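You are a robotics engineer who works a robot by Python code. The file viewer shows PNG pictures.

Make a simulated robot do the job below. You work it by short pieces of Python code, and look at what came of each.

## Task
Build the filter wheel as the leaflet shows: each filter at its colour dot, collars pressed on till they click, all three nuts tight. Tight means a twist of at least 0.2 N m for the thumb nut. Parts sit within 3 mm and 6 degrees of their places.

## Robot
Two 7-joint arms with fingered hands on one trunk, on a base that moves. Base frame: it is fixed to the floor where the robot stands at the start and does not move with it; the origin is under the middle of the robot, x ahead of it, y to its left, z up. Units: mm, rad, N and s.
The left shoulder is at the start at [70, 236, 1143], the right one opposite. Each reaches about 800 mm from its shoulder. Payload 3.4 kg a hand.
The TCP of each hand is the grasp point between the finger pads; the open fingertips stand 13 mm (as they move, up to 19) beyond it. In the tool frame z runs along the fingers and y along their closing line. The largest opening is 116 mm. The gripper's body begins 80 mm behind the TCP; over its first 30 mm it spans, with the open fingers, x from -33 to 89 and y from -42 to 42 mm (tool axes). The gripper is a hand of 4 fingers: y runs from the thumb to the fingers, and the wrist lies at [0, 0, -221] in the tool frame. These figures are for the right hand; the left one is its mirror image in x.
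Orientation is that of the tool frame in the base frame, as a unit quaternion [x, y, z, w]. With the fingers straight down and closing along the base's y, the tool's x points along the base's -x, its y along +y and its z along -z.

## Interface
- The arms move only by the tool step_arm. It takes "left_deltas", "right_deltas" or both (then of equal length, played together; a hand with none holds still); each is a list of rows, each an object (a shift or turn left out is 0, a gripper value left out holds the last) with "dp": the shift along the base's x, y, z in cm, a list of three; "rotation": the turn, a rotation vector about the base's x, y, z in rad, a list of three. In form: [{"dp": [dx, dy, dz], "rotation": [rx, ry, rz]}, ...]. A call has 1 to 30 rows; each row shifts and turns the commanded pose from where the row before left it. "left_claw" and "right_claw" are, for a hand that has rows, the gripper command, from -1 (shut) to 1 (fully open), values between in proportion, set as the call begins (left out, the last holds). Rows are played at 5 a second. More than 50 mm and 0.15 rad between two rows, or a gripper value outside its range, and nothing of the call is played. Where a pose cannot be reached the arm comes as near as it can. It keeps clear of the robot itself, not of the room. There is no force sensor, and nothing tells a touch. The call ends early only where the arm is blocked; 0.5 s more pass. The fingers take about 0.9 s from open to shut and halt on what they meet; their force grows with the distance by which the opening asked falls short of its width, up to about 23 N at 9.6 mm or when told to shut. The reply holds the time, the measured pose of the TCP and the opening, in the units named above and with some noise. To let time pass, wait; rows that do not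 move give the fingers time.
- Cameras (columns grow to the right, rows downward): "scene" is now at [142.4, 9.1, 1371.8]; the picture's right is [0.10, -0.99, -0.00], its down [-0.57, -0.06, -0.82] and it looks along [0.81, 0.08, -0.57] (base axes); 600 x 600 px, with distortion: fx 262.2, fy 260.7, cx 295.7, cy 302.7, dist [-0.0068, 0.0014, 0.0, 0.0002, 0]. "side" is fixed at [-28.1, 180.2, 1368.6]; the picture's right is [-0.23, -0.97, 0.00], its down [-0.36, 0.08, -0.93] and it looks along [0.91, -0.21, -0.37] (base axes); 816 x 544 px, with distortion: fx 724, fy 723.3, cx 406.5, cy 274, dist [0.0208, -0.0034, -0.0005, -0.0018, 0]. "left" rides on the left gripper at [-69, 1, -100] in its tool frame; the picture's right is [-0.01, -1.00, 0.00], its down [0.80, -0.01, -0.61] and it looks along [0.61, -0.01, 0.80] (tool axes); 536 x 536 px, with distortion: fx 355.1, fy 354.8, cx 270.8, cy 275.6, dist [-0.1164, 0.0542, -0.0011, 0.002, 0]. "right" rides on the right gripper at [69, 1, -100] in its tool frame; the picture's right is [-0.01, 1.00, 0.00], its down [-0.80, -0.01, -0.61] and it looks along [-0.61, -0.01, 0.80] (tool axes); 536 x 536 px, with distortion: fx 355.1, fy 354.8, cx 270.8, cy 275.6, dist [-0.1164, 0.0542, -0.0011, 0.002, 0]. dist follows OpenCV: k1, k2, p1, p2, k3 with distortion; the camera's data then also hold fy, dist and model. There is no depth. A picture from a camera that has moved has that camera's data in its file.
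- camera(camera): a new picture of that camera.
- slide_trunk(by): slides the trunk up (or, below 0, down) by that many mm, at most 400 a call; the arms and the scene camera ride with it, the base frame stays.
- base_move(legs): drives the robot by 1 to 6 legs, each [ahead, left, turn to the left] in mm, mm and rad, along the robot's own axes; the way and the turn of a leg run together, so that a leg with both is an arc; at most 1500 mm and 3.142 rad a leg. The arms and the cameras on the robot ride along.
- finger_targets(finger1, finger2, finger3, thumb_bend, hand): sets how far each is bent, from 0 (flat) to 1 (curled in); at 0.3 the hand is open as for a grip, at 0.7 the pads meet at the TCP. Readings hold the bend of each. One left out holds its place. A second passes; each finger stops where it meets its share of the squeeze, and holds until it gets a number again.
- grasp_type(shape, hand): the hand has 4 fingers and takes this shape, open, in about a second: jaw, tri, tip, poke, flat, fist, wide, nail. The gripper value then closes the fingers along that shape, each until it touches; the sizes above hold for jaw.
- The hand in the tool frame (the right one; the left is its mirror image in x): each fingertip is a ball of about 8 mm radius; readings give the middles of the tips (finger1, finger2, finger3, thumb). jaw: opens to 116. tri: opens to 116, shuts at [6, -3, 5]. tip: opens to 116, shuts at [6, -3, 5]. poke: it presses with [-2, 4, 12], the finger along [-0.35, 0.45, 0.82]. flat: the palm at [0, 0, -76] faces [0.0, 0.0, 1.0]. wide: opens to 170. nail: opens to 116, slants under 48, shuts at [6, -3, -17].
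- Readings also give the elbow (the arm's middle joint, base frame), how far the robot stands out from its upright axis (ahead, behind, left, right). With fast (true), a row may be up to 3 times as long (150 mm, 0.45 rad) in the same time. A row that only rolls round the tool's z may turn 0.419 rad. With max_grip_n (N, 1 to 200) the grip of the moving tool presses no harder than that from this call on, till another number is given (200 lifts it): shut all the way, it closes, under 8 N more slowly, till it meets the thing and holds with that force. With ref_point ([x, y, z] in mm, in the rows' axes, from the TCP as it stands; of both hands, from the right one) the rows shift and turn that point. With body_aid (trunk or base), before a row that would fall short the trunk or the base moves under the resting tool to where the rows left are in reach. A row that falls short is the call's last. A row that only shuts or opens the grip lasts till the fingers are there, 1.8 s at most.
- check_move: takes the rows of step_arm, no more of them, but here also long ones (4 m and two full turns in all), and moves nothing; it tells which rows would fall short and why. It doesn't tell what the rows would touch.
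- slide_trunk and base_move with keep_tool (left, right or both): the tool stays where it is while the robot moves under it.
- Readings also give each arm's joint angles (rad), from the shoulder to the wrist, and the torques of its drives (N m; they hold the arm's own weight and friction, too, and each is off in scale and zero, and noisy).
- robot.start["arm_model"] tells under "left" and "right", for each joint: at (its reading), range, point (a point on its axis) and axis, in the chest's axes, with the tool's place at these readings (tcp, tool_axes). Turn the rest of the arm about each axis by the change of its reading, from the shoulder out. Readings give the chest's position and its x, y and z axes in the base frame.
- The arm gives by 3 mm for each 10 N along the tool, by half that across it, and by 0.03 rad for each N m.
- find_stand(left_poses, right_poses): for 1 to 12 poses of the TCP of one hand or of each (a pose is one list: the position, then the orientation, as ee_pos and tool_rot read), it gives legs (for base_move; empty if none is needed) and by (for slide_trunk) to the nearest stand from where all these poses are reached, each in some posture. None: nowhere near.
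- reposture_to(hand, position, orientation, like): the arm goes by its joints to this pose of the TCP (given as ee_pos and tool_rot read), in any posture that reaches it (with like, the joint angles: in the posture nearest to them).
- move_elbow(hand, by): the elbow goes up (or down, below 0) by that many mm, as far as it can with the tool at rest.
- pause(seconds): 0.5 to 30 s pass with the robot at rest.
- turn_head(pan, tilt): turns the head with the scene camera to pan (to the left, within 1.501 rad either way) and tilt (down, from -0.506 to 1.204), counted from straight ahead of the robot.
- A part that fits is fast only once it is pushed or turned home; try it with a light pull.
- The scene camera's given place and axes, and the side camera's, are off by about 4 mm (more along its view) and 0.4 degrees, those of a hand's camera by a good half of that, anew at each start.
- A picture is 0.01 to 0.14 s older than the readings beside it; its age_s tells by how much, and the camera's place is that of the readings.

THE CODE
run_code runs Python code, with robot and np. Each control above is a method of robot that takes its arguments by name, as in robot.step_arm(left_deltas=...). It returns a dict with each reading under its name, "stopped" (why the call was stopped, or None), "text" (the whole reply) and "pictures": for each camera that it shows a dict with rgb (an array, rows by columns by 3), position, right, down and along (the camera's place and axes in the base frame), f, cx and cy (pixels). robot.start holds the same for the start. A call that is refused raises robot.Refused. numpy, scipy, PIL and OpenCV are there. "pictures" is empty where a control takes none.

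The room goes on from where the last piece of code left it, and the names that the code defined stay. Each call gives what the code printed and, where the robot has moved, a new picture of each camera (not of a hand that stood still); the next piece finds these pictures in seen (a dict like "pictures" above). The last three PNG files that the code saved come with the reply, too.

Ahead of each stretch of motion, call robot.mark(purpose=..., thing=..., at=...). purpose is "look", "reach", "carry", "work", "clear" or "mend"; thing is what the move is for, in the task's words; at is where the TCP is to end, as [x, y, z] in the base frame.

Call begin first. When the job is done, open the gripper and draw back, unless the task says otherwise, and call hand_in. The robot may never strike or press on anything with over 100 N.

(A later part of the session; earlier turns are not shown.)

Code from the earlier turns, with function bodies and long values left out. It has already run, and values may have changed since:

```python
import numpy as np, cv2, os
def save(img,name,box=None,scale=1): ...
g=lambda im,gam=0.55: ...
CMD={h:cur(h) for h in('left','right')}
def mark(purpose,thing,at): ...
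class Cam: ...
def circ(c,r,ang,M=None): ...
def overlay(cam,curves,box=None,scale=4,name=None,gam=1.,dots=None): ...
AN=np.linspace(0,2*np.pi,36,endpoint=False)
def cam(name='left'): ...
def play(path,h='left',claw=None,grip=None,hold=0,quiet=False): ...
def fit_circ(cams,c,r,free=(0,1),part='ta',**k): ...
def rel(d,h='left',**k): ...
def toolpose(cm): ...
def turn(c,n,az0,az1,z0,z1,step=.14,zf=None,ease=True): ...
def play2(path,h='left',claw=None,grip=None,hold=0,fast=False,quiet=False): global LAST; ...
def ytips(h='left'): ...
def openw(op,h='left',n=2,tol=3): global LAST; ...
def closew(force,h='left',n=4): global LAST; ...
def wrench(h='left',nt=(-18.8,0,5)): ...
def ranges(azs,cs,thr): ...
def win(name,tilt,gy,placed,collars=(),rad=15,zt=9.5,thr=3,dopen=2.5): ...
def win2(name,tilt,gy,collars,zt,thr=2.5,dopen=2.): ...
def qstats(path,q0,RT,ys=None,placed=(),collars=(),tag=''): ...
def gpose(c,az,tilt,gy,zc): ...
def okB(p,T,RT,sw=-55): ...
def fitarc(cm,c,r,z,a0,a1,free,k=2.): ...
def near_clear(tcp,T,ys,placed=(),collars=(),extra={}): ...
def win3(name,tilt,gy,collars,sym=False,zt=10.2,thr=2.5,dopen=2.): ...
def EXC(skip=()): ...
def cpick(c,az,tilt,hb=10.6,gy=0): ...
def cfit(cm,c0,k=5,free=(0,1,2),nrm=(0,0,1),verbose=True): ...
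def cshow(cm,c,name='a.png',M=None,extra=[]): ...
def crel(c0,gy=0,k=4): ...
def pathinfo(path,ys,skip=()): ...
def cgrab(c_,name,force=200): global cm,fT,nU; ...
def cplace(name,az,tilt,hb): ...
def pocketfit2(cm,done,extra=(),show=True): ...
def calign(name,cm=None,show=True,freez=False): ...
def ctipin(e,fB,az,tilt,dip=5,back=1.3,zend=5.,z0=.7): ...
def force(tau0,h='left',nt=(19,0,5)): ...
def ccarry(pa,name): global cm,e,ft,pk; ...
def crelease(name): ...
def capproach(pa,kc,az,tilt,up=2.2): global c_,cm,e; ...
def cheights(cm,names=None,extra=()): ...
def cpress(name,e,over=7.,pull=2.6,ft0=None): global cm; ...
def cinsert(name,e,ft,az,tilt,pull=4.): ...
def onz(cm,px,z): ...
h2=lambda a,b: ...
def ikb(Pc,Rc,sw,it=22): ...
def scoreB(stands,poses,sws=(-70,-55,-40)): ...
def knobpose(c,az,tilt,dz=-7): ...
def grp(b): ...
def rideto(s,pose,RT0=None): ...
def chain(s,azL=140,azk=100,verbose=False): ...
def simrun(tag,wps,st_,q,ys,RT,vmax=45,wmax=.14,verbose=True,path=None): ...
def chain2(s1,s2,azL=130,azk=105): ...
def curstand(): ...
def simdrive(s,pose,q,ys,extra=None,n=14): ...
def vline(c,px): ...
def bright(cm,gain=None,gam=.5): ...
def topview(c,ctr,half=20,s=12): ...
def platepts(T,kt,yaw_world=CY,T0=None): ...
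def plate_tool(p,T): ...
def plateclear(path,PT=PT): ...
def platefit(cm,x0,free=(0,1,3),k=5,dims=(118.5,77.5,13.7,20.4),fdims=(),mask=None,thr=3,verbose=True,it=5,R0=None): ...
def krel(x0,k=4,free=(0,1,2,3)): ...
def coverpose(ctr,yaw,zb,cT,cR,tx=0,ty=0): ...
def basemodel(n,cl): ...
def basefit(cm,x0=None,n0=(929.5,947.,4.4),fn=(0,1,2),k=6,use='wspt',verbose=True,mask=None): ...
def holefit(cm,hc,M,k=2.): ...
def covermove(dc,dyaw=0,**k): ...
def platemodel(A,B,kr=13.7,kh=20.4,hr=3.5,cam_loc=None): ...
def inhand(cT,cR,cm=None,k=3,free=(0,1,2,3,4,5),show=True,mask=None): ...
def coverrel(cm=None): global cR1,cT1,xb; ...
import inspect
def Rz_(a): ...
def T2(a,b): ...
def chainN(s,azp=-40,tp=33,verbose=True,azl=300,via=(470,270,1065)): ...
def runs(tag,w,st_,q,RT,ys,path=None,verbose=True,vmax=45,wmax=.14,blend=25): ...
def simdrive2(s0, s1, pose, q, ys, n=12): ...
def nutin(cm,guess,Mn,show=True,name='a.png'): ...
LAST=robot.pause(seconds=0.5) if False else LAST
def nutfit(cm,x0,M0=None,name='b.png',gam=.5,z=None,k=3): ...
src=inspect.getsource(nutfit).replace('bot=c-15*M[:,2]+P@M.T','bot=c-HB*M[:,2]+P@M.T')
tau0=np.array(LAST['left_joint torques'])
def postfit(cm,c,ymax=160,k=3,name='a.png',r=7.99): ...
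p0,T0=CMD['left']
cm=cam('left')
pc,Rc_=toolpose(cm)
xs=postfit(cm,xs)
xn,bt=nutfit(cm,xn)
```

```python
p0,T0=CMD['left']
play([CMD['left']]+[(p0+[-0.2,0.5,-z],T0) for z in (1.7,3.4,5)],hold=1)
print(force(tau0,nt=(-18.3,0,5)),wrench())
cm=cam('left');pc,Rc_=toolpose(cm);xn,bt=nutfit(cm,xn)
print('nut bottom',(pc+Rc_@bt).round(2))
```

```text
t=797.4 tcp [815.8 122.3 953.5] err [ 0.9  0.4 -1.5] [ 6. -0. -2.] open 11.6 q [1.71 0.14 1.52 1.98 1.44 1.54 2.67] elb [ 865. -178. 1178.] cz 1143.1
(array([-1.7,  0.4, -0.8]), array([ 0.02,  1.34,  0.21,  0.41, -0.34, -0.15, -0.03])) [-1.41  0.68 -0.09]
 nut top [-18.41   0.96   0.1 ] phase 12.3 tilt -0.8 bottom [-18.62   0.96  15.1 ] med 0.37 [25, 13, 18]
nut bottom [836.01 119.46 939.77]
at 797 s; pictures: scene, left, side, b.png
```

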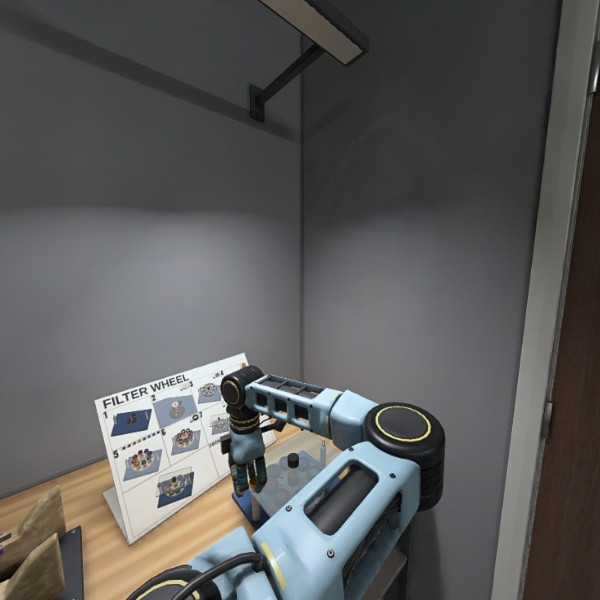

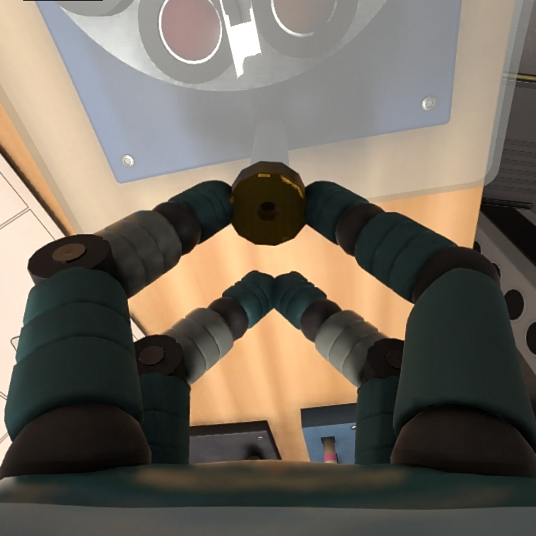

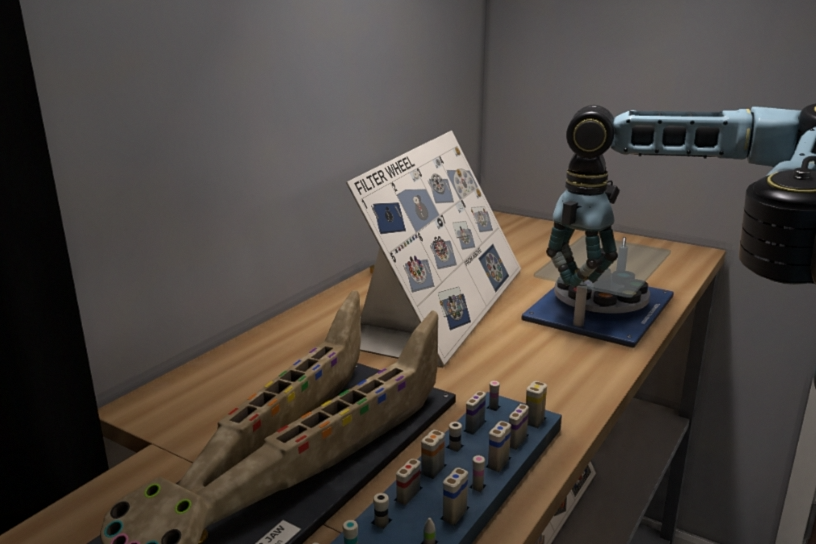

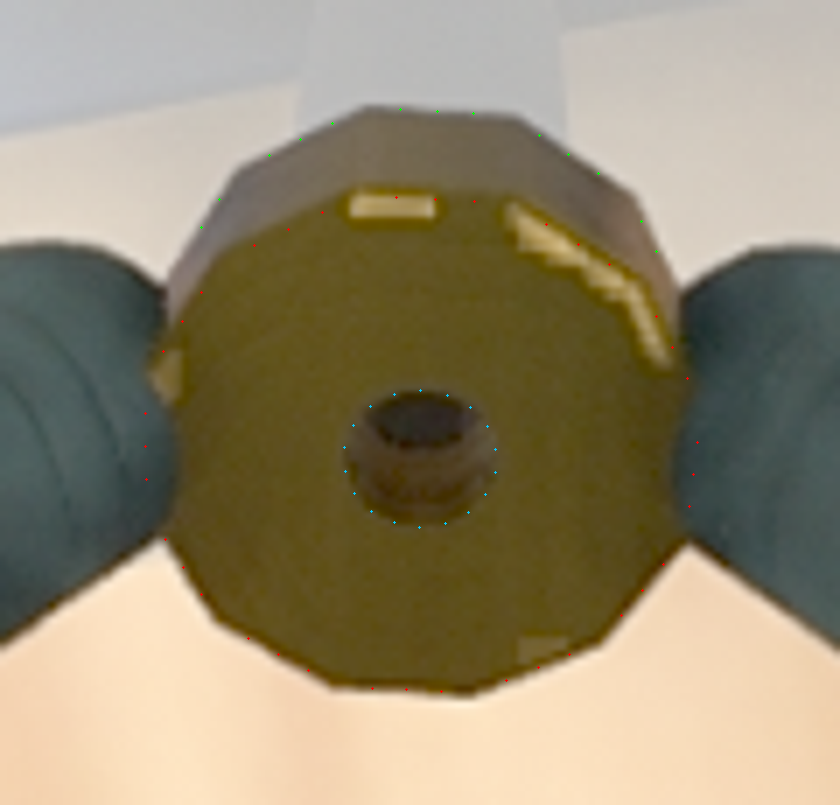

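```python
def studdepth(cm,xn,name='a.png',d0=4.,gam=.45,rt=2.15):
    pc,Rc_=toolpose(cm);c=pc+Rc_@xn[:3];cb=Cam.__new__(Cam);cb.__dict__.update(cm.__dict__);cb.rgb=g(cm.rgb,gam)
    uv=cm.proj(c)[0];I=overlay(cm,[circ(c,3.4,AN[::2])]+[np.array([c+Rc_@np.array([rt,0,d]) for d in range(-2,11,2)])],(uv[0]-20,uv[1]-20,uv[0]+20,uv[1]+20),20,name,gam=gam);return I
p0,T0=CMD['left']
play([CMD['left']]+[(p0+[0.2,0,-z],T0) for z in (1.1,2.2)],hold=2)
print(force(tau0,nt=(-18.3,0,5)),wrench())
cm=cam('left');pc,Rc_=toolpose(cm);xn,bt=nutfit(cm,xn);studdepth(cm,xn);print(LAST['left_fingertips'])
```

```text
t=798.2 tcp [815.2 121.8 953.8] err [ 0.1 -0.2  1. ] [ 6. -0. -2.] open 11.7 q [1.71 0.14 1.52 1.98 1.44 1.54 2.67] elb [ 865. -178. 1178.] cz 1143.1
(array([-2.4, -1. , -4.7]), array([-0.55,  1.38,  1.72,  1.  , -0.64,  0.08,  0.05])) [-2.43 -0.65  0.02]
 nut top [-18.29   1.46   0.1 ] phase 12.5 tilt 1.4 bottom [-17.91   1.46  15.1 ] med 0.51 [26, 12, 18]
[[-18.5, 18.8, 4.3], [18.6, 4.2, 3.8], [18.6, -7.1, 3.6], [-18.8, -16.3, 4.0]]
at 798 s; pictures: scene, side, b.png, a.png
```

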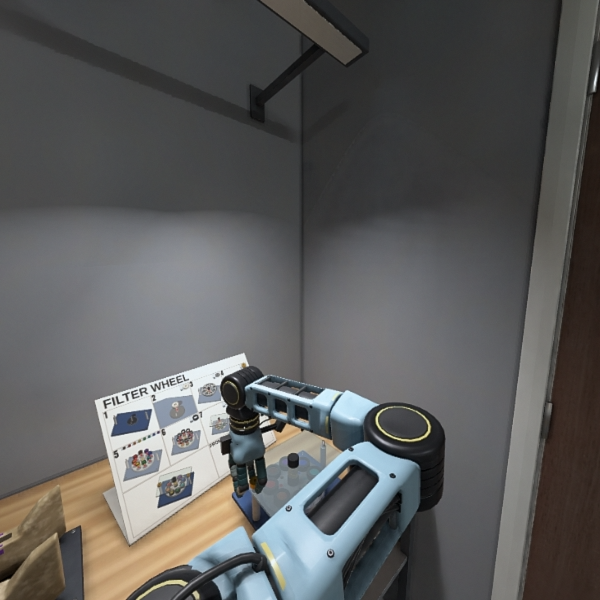

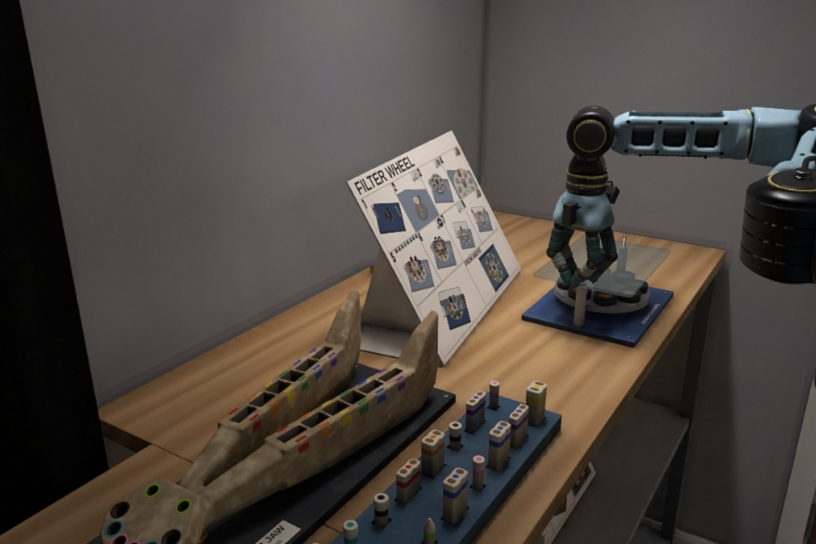

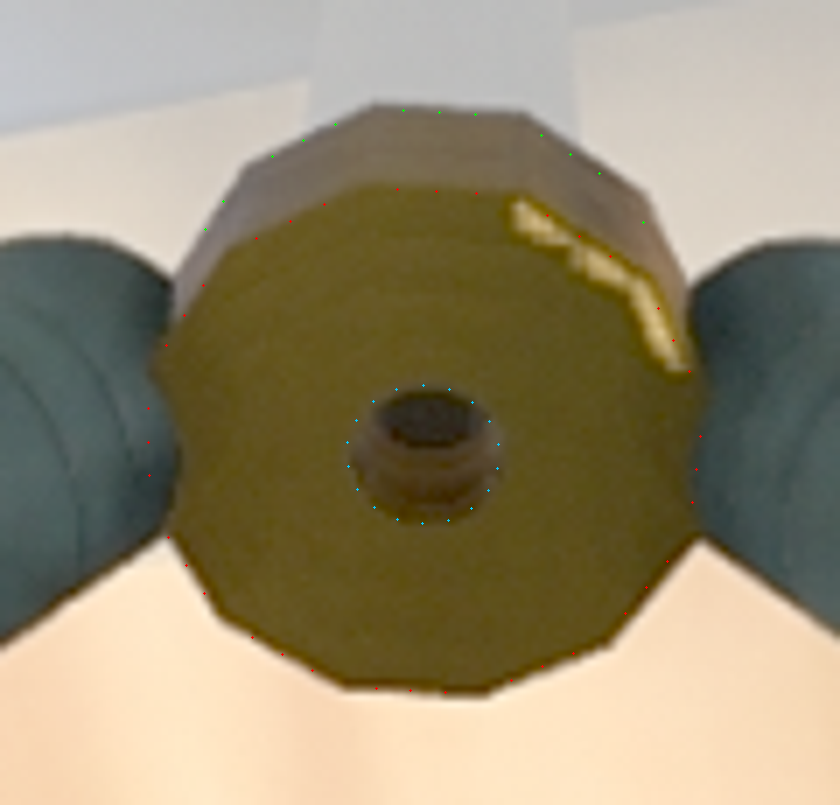

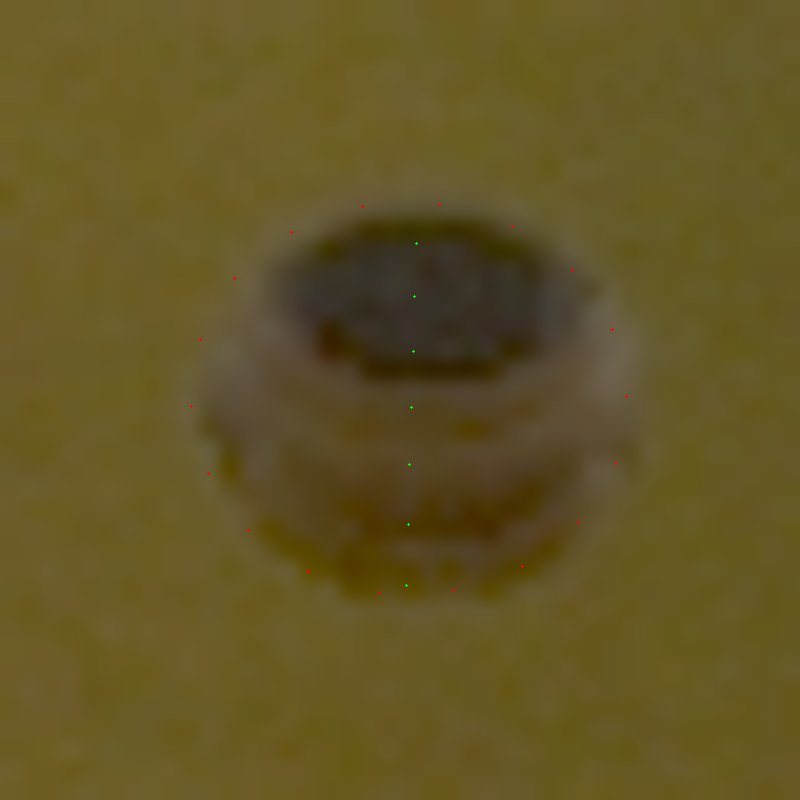

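```python
p0,T0=CMD['left'];nW=np.array([-18.4,1.0,0]);cA=p0+T0@nW+[0.3,0.1,0];print(cA)
pth=turn(cA,nW,348,30,p0[2],p0[2]-0.7,step=.22);pth[0]=CMD['left']
mark('work','nut on the left post',pth[-1][0])
play2(pth,fast=True,claw=-1,grip=200)
print(force(tau0,nt=(-18.3,0,5)),wrench(),ytips())
cm=cam('left');pc,Rc_=toolpose(cm);xn,bt=nutfit(cm,xn);studdepth(cm,xn);
```

```text
[833.63 119.2  952.8 ]
t=804.1 tcp [818.8 107.2 952.8] err [ 0.6 -1.9  0.7] [2. 1. 5.] open 11.8 q [ 2.3   0.14  1.78  2.01  0.96  1.03 -2.65] elb [ 808. -160. 1316.] cz 1142.9
(array([ 5.3, -0.1,  2. ]), array([-0.27, -3.23,  1.67, -3.78,  0.  , -0.05, -0.03])) [ 0.55  0.6  -0.08] [ 17.8   2.9  -7.1 -14.7]
 nut top [-17.94   1.29   0.1 ] phase 10.9 tilt -1.2 bottom [-18.24   1.29  15.1 ] med 0.41 [22, 13, 18]
at 804 s; pictures: scene, left, side, b.png, a.png
```

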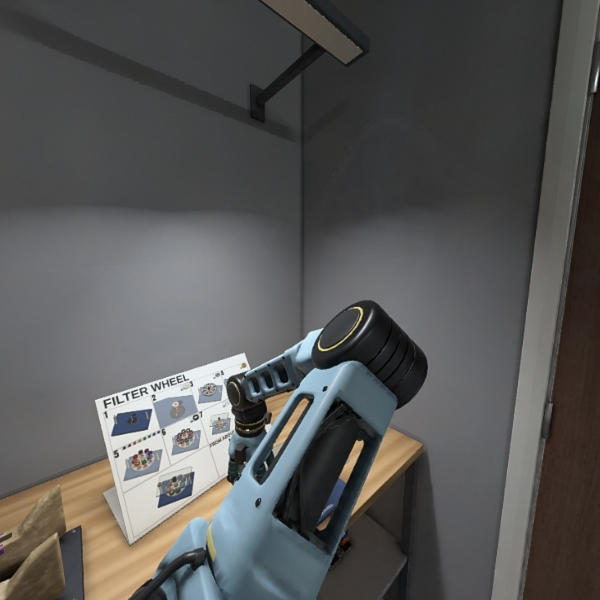

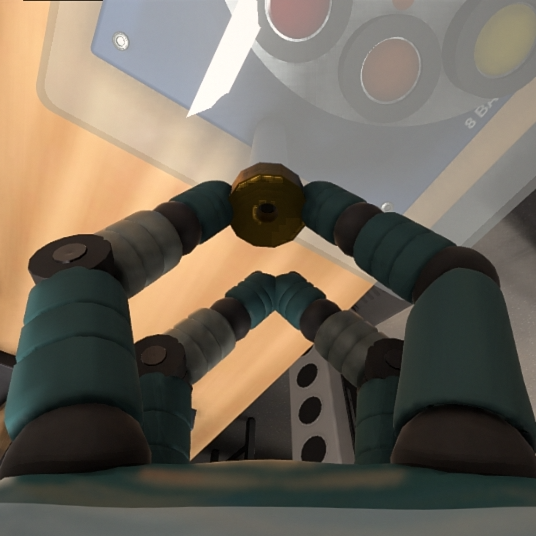

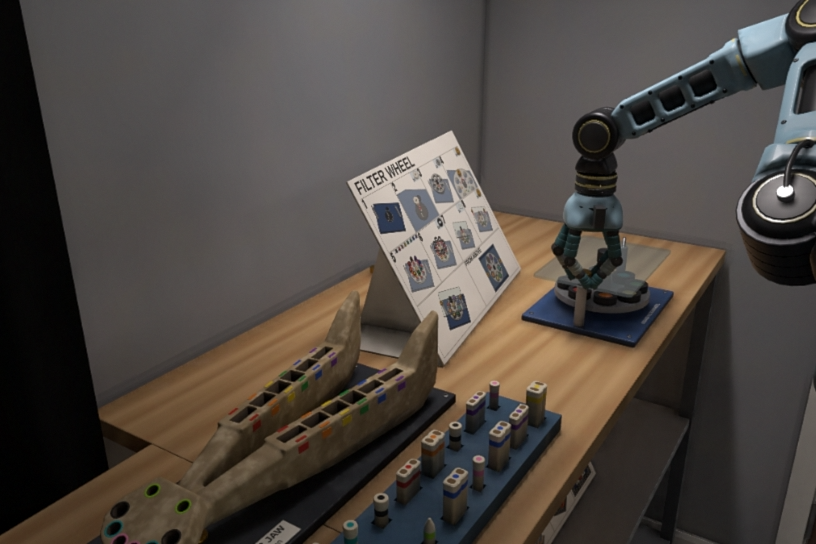

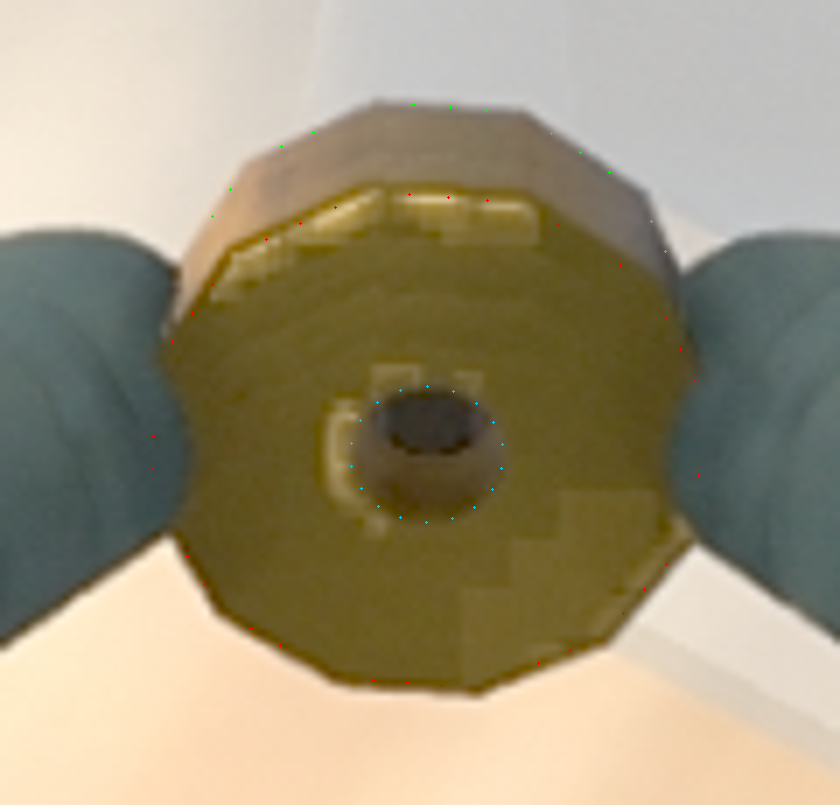

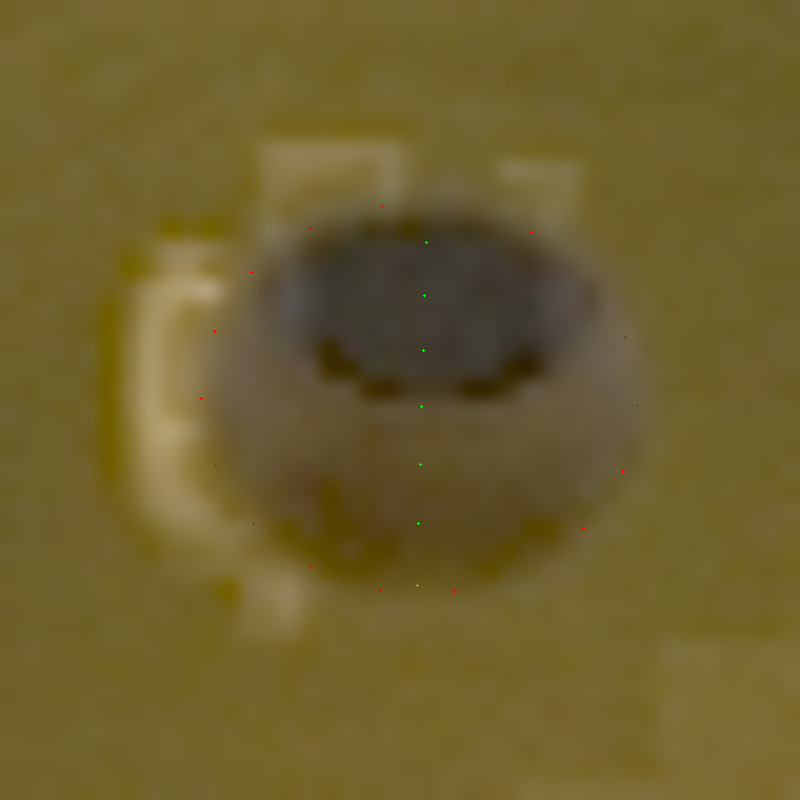

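```python
def stroke(cA,nW,azfrom,az0,azs,z0,feed,thing,thr=.14,op=38,rate=1/360):
    global cm,xn
    z5=CMD['left'][0][2]
    openw(op)
    back=turn(cA,nW,azfrom,az0,z5,z0,step=.38);back[0]=CMD['left']
    mark('work',thing,back[-1][0])
    play2(back,fast=True,quiet=True)
    w0=wrench();print('free',w0,LAST['left_joint angles'])
    closew(200,n=4)
    cm=cam('left');xn,_=nutfit(cm,np.r_[-18.3,.8,CMD['left'][0][2]*0+xn[2],np.radians(15),0],name=None);Is=[overlay(cm,[],(208,150,328,260),4,gam=.5)];print('gripped',wrench())
    az=az0
    for az1 in azs:
        pth=turn(cA,nW,az,az1,CMD['left'][0][2],CMD['left'][0][2]-feed*(az-az1)/360,step=.22);pth[0]=CMD['left'];az=az1
        mark('work',thing,pth[-1][0])
        play2(pth,fast=True,quiet=True);w=wrench()
        print(az,ytips(),LAST['left_joint torques'],w)
        cm=cam('left');xn,_=nutfit(cm,xn,name=None);Is.append(overlay(cm,[],(208,150,328,260),4,gam=.5))
        if abs(w[2])>thr: break
    while len(Is)<4: Is.append(Is[0]*0)
    save(np.vstack([np.hstack(Is[:2]),np.hstack(Is[2:4])]),'b.png');studdepth(cm,xn)
    return az
nW=np.array([-18.7,0.5,0])
azc=stroke(cA,nW,30,356,(26,),953.2,1.0,'nut on the left post')
```

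```text
open 0 [ 28.3  27.5 -26.9 -26. ] 805.8
free [-0.56 -0.14 -0.01] [1.689, 0.136, 1.515, 1.981, 1.445, 1.557, 2.822]
closed [ 18.2   5.   -6.2 -16.9] 811.6
 nut top [-17.29   0.38   0.1 ] phase 15.9 tilt 1.2 bottom [-16.98   0.38  15.1 ] med 0.37 [26, 12, 18]
gripped [0.4  0.01 0.06]
26 [ 17.    3.7  -5.4 -15.4] [6.49, -4.44, -4.23, -2.67, -0.37, -0.06, 0.04] [-2.02  0.18  0.02]
 nut top [-17.5    0.15   0.1 ] phase 18.5 tilt 0.6 bottom [-17.35   0.15  15.1 ] med 0.58 [23, 12, 18]
at 818 s; pictures: scene, left, side, b.png, a.png
```

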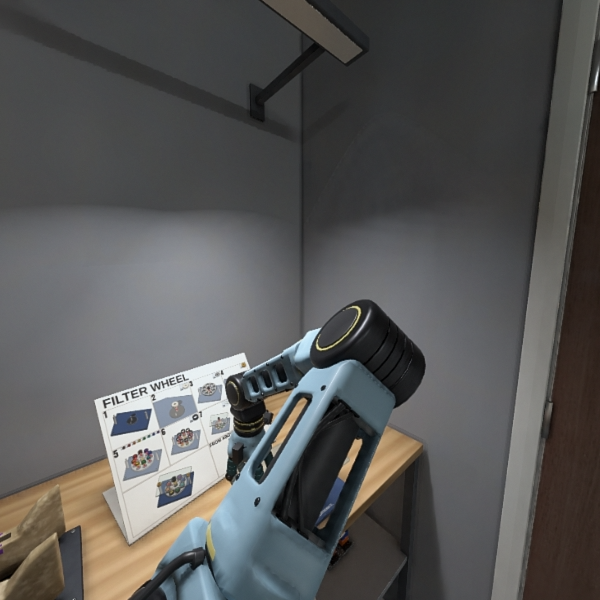

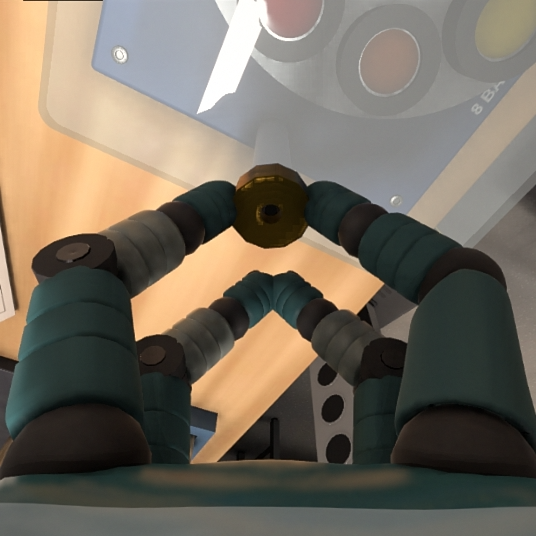

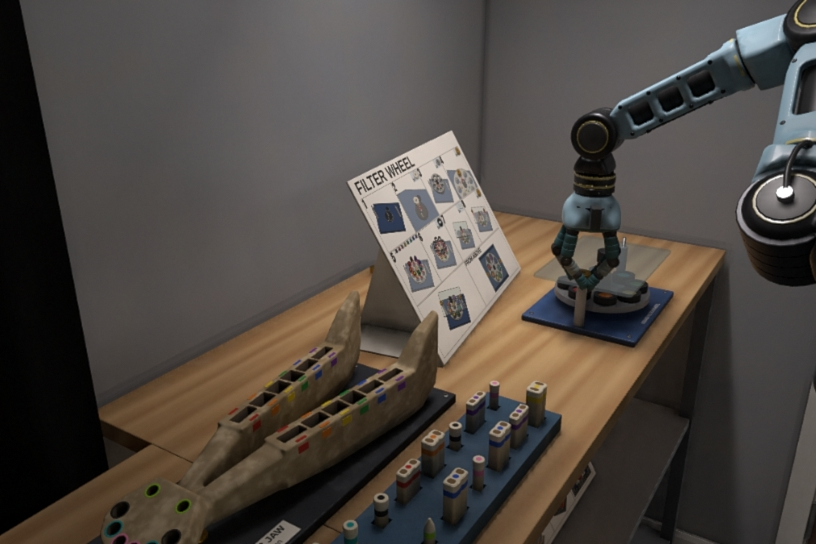

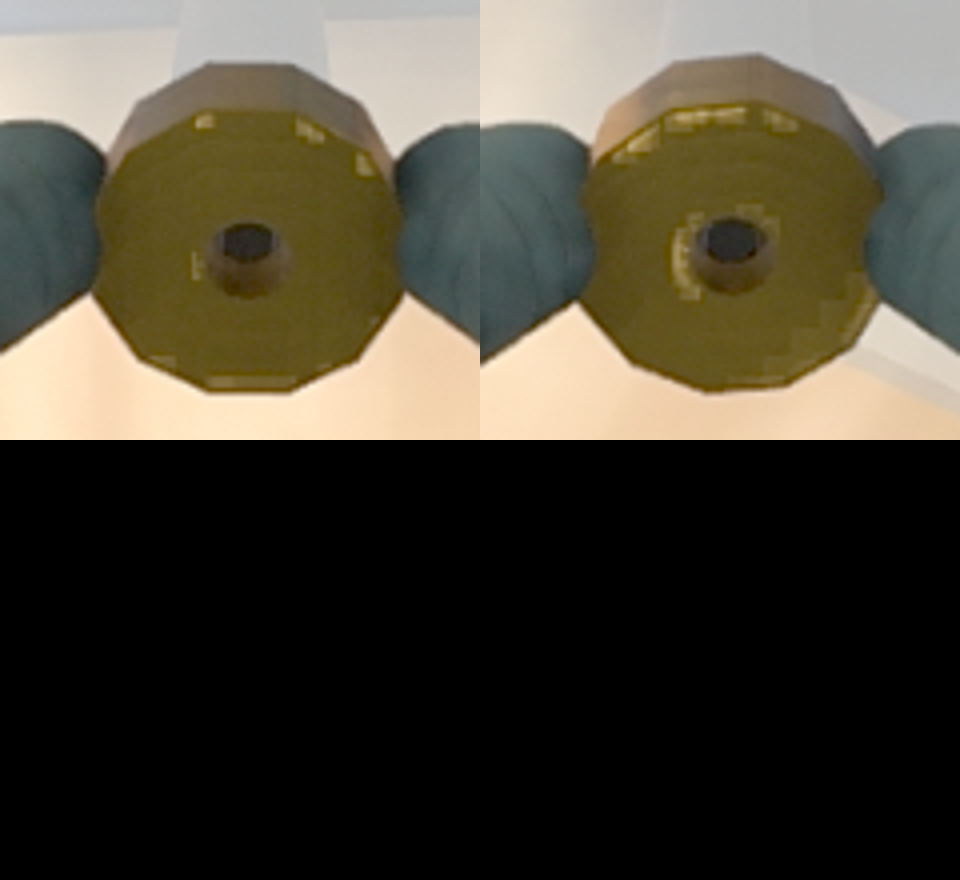

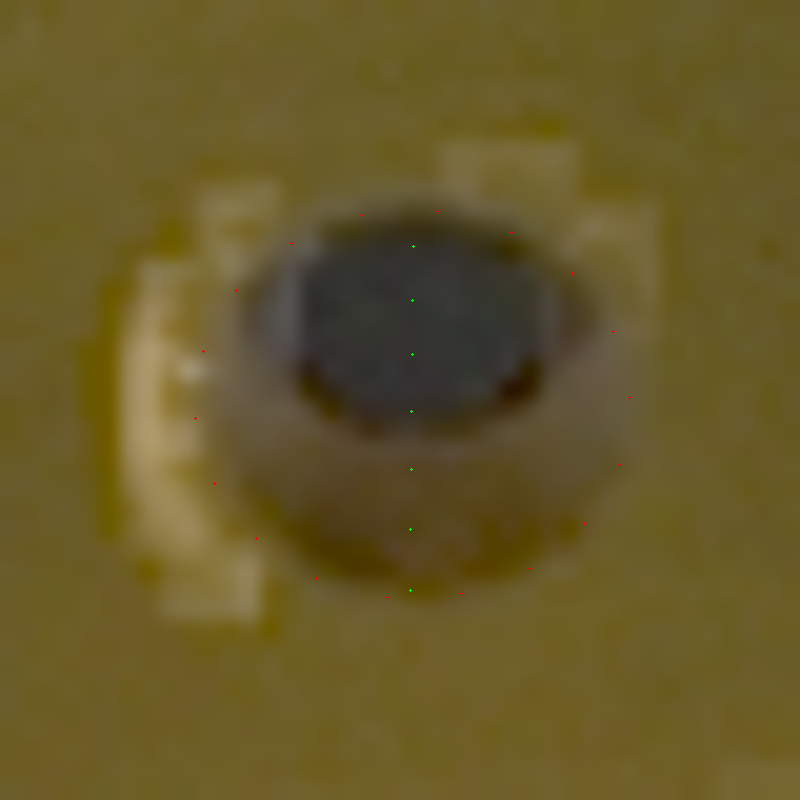

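```python
cA=cA+[-0.7,0,0]
azc=stroke(cA,nW,26,359.5,(140,26),952.2,1.0,'nut on the left post')
```

```text
open 0 [ 26.6  26.4 -27.6 -26.7] 819.1
free [-0.34 -0.46  0.03] [1.684, 0.133, 1.513, 1.991, 1.449, 1.56, 2.876]
closed [ 20.6   6.   -6.8 -18.8] 825.0
 nut top [-18.92   0.42   0.1 ] phase 16.8 tilt 1.4 bottom [-18.56   0.42  15.1 ] med 0.43 [28, 12, 16]
gripped [-0.2   0.59 -0.  ]
140 [ 18.    4.2  -5.7 -16.5] [9.3, -3.01, -6.33, -2.05, -0.28, -0.14, -0.06] [-1.26  0.5  -0.07]
 nut top [-18.29   0.76   0.1 ] phase 25.8 tilt 2.6 bottom [-17.62   0.76  15.09] med 0.39 [24, 8, 16]
26 [ 18.    4.2  -5.7 -16.5] [8.02, -6.44, -5.13, -5.79, 0.5, -0.08, -0.09] [ 2.76  0.49 -0.08]
 nut top [-18.5    0.67   0.1 ] phase 29.7 tilt 0.3 bottom [-18.41   0.67  15.1 ] med 0.29 [24, 12, 18]
at 833 s; pictures: scene, side, b.png, a.png
```

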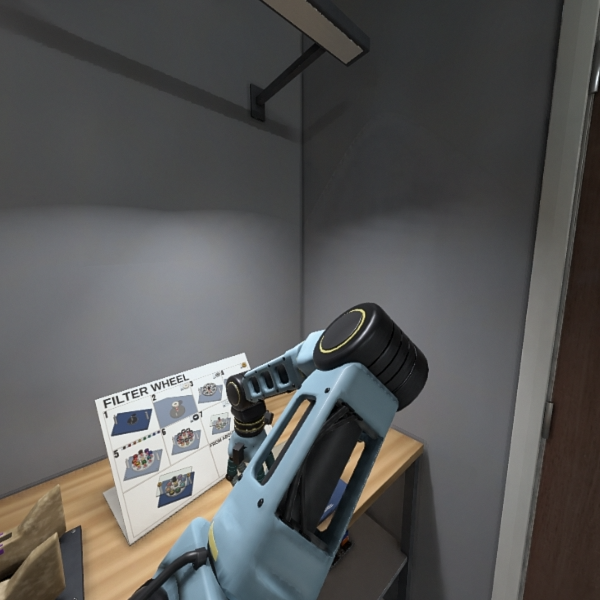

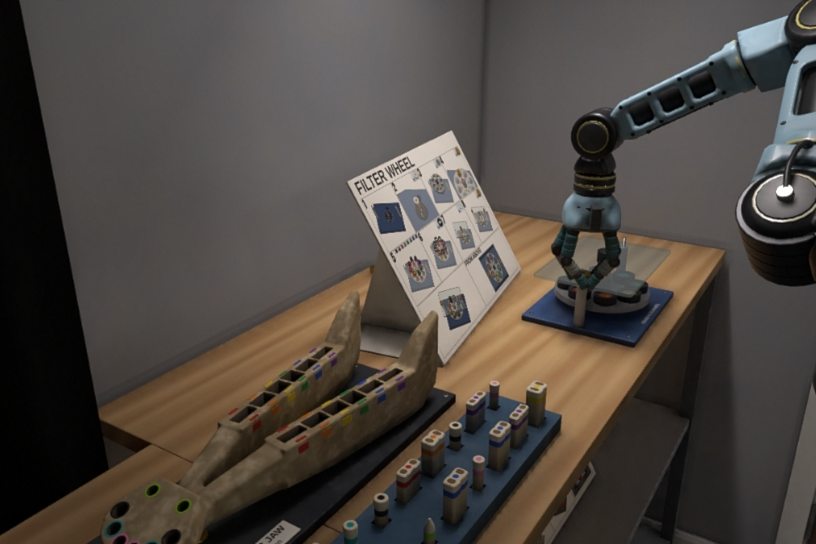

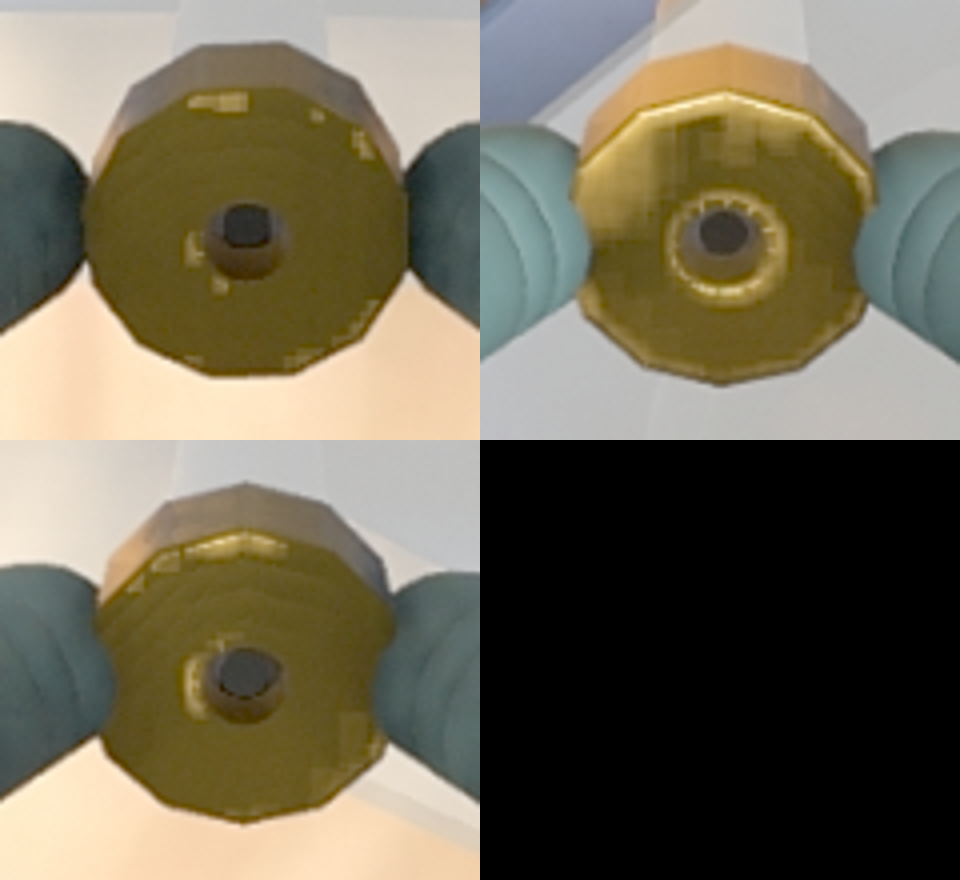

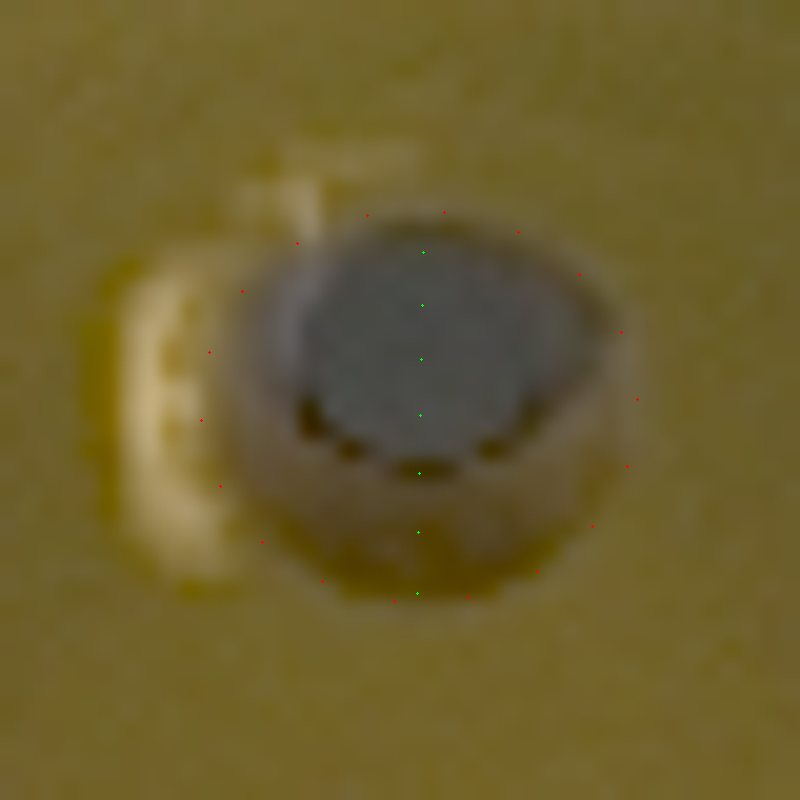

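```python
SRC_stroke=inspect.getsource(stroke).replace('closew(200,n=4)','closew(200,n=6)');exec(SRC_stroke)
azc=stroke(cA,nW,26,340.7,(235,130,26),951.7,1.0,'nut on the left post')
```

```text
open 0 [ 26.5  27.4 -26.9 -27. ] 834.7
free [-0.35 -0.23 -0.04] [1.698, 0.154, 1.52, 1.967, 1.443, 1.55, 2.553]
closed [ 17.6   3.3  -5.9 -16.5] 840.7
 nut top [-18.24   0.82   0.1 ] phase 14.6 tilt 0.8 bottom [-18.03   0.82  15.1 ] med 0.36 [24, 13, 18]
gripped [ 0.5   1.41 -0.05]
235 [ 17.6   3.3  -5.9 -16. ] [10.58, -2.01, -7.1, -2.1, 0.19, -0.31, -0.06] [ 0.65  1.49 -0.05]
 nut top [-18.82   0.95   0.1 ] phase 18.8 tilt -0.4 bottom [-18.93   0.95  15.1 ] med 0.26 [22, 12, 18]
130 [ 17.6   3.3  -5.9 -16. ] [9.06, -1.58, -7.16, -2.16, -0.78, -0.34, -0.06] [-3.62  1.14 -0.1 ]
 nut top [-18.19   1.01   0.1 ] phase 20.5 tilt -0.1 bottom [-18.23   1.01  15.1 ] med 0.2 [22, 13, 17]
26 [ 17.6   3.3  -5.9 -16. ] [7.41, -5.27, -5.49, -3.9, -0.45, -0.42, -0.02] [-2.36  1.71 -0.07]
 nut top [-18.75   0.56   0.1 ] phase 20.5 tilt 0.3 bottom [-18.66   0.56  15.1 ] med 0.27 [23, 12, 18]
at 848 s; pictures: scene, side, b.png, a.png
```

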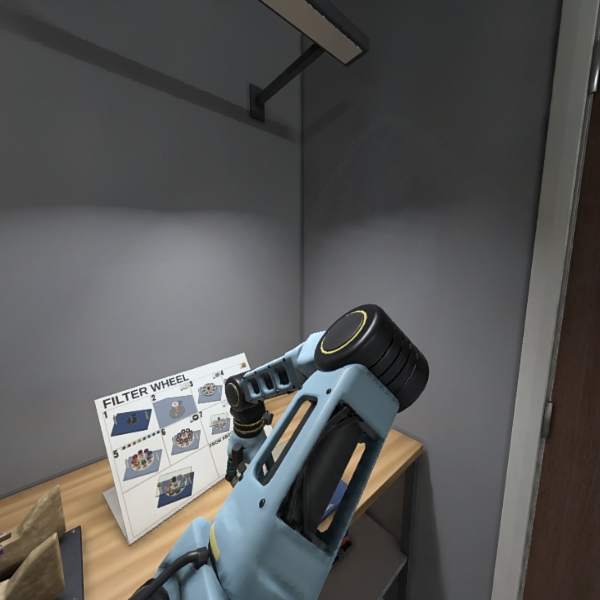

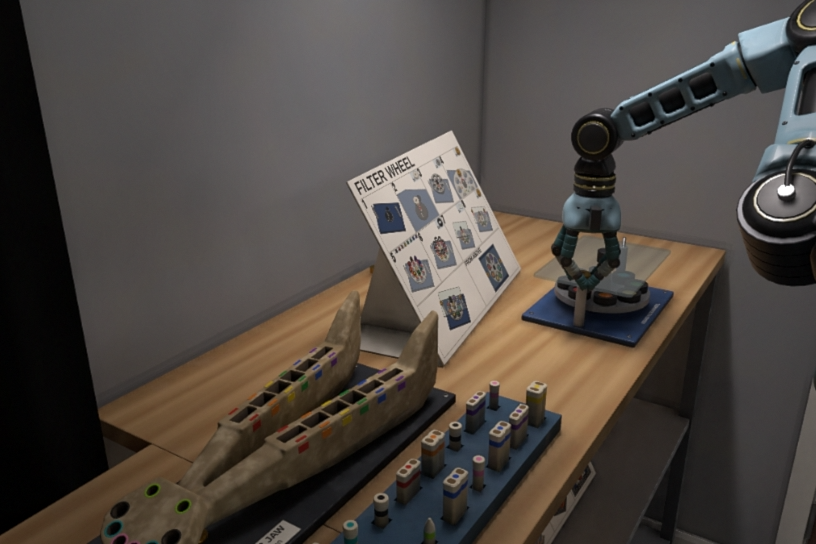

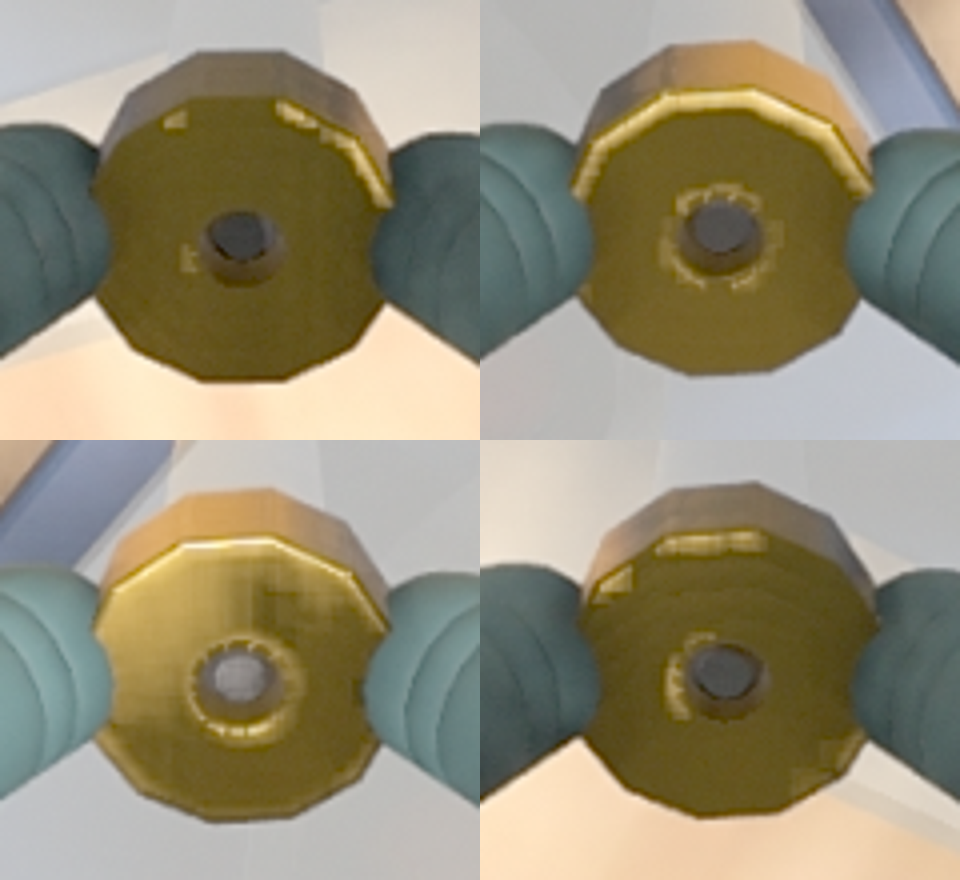

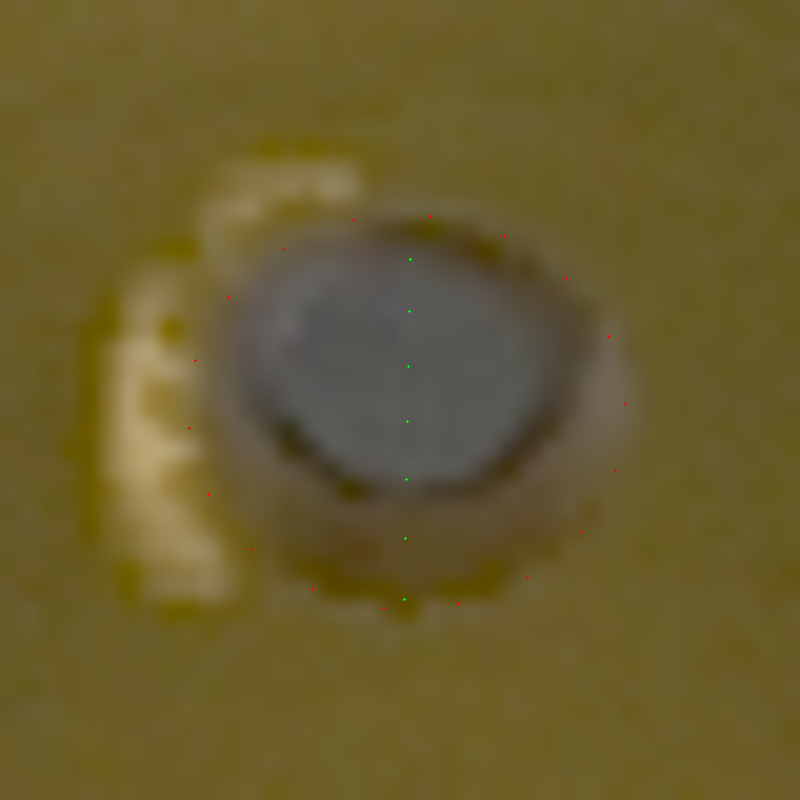

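```python
azc=stroke(cA,nW,26,361,(180,90,26),951.3,0.9,'nut on the left post')
```

```text
open 0 [ 27.4  26.9 -26.2 -27.2] 849.4
free [-0.38 -0.28 -0.  ] [1.677, 0.134, 1.511, 1.988, 1.454, 1.567, 2.904]
closed [ 17.7   4.8  -5.3 -17.2] 855.5
 nut top [-19.63   1.11   0.1 ] phase 5.0 tilt 14.6 bottom [-15.84   1.11  14.62] med 0.21 [12, 1, 6]
gripped [2.39 1.14 0.02]
180 [ 17.7   4.8  -5.3 -16.4] [9.69, -2.38, -6.03, -1.55, -0.38, -0.11, -0.08] [-1.68  0.31 -0.07]
 nut top [-19.52   0.27   0.1 ] phase -1.9 tilt -0.5 bottom [-19.65   0.27  15.1 ] med 0.19 [24, 12, 12]
90 [ 16.9   4.8  -5.3 -17.4] [8.03, -3.18, -5.2, -3.34, -0.35, -0.16, -0.29] [-1.26  0.57 -0.31]
 nut top [-18.93  -0.14   0.1 ] phase -12.9 tilt -0.0 bottom [-18.94  -0.14  15.1 ] med 0.19 [24, 13, 18]
at 862 s; pictures: scene, left, side, b.png, a.png
```

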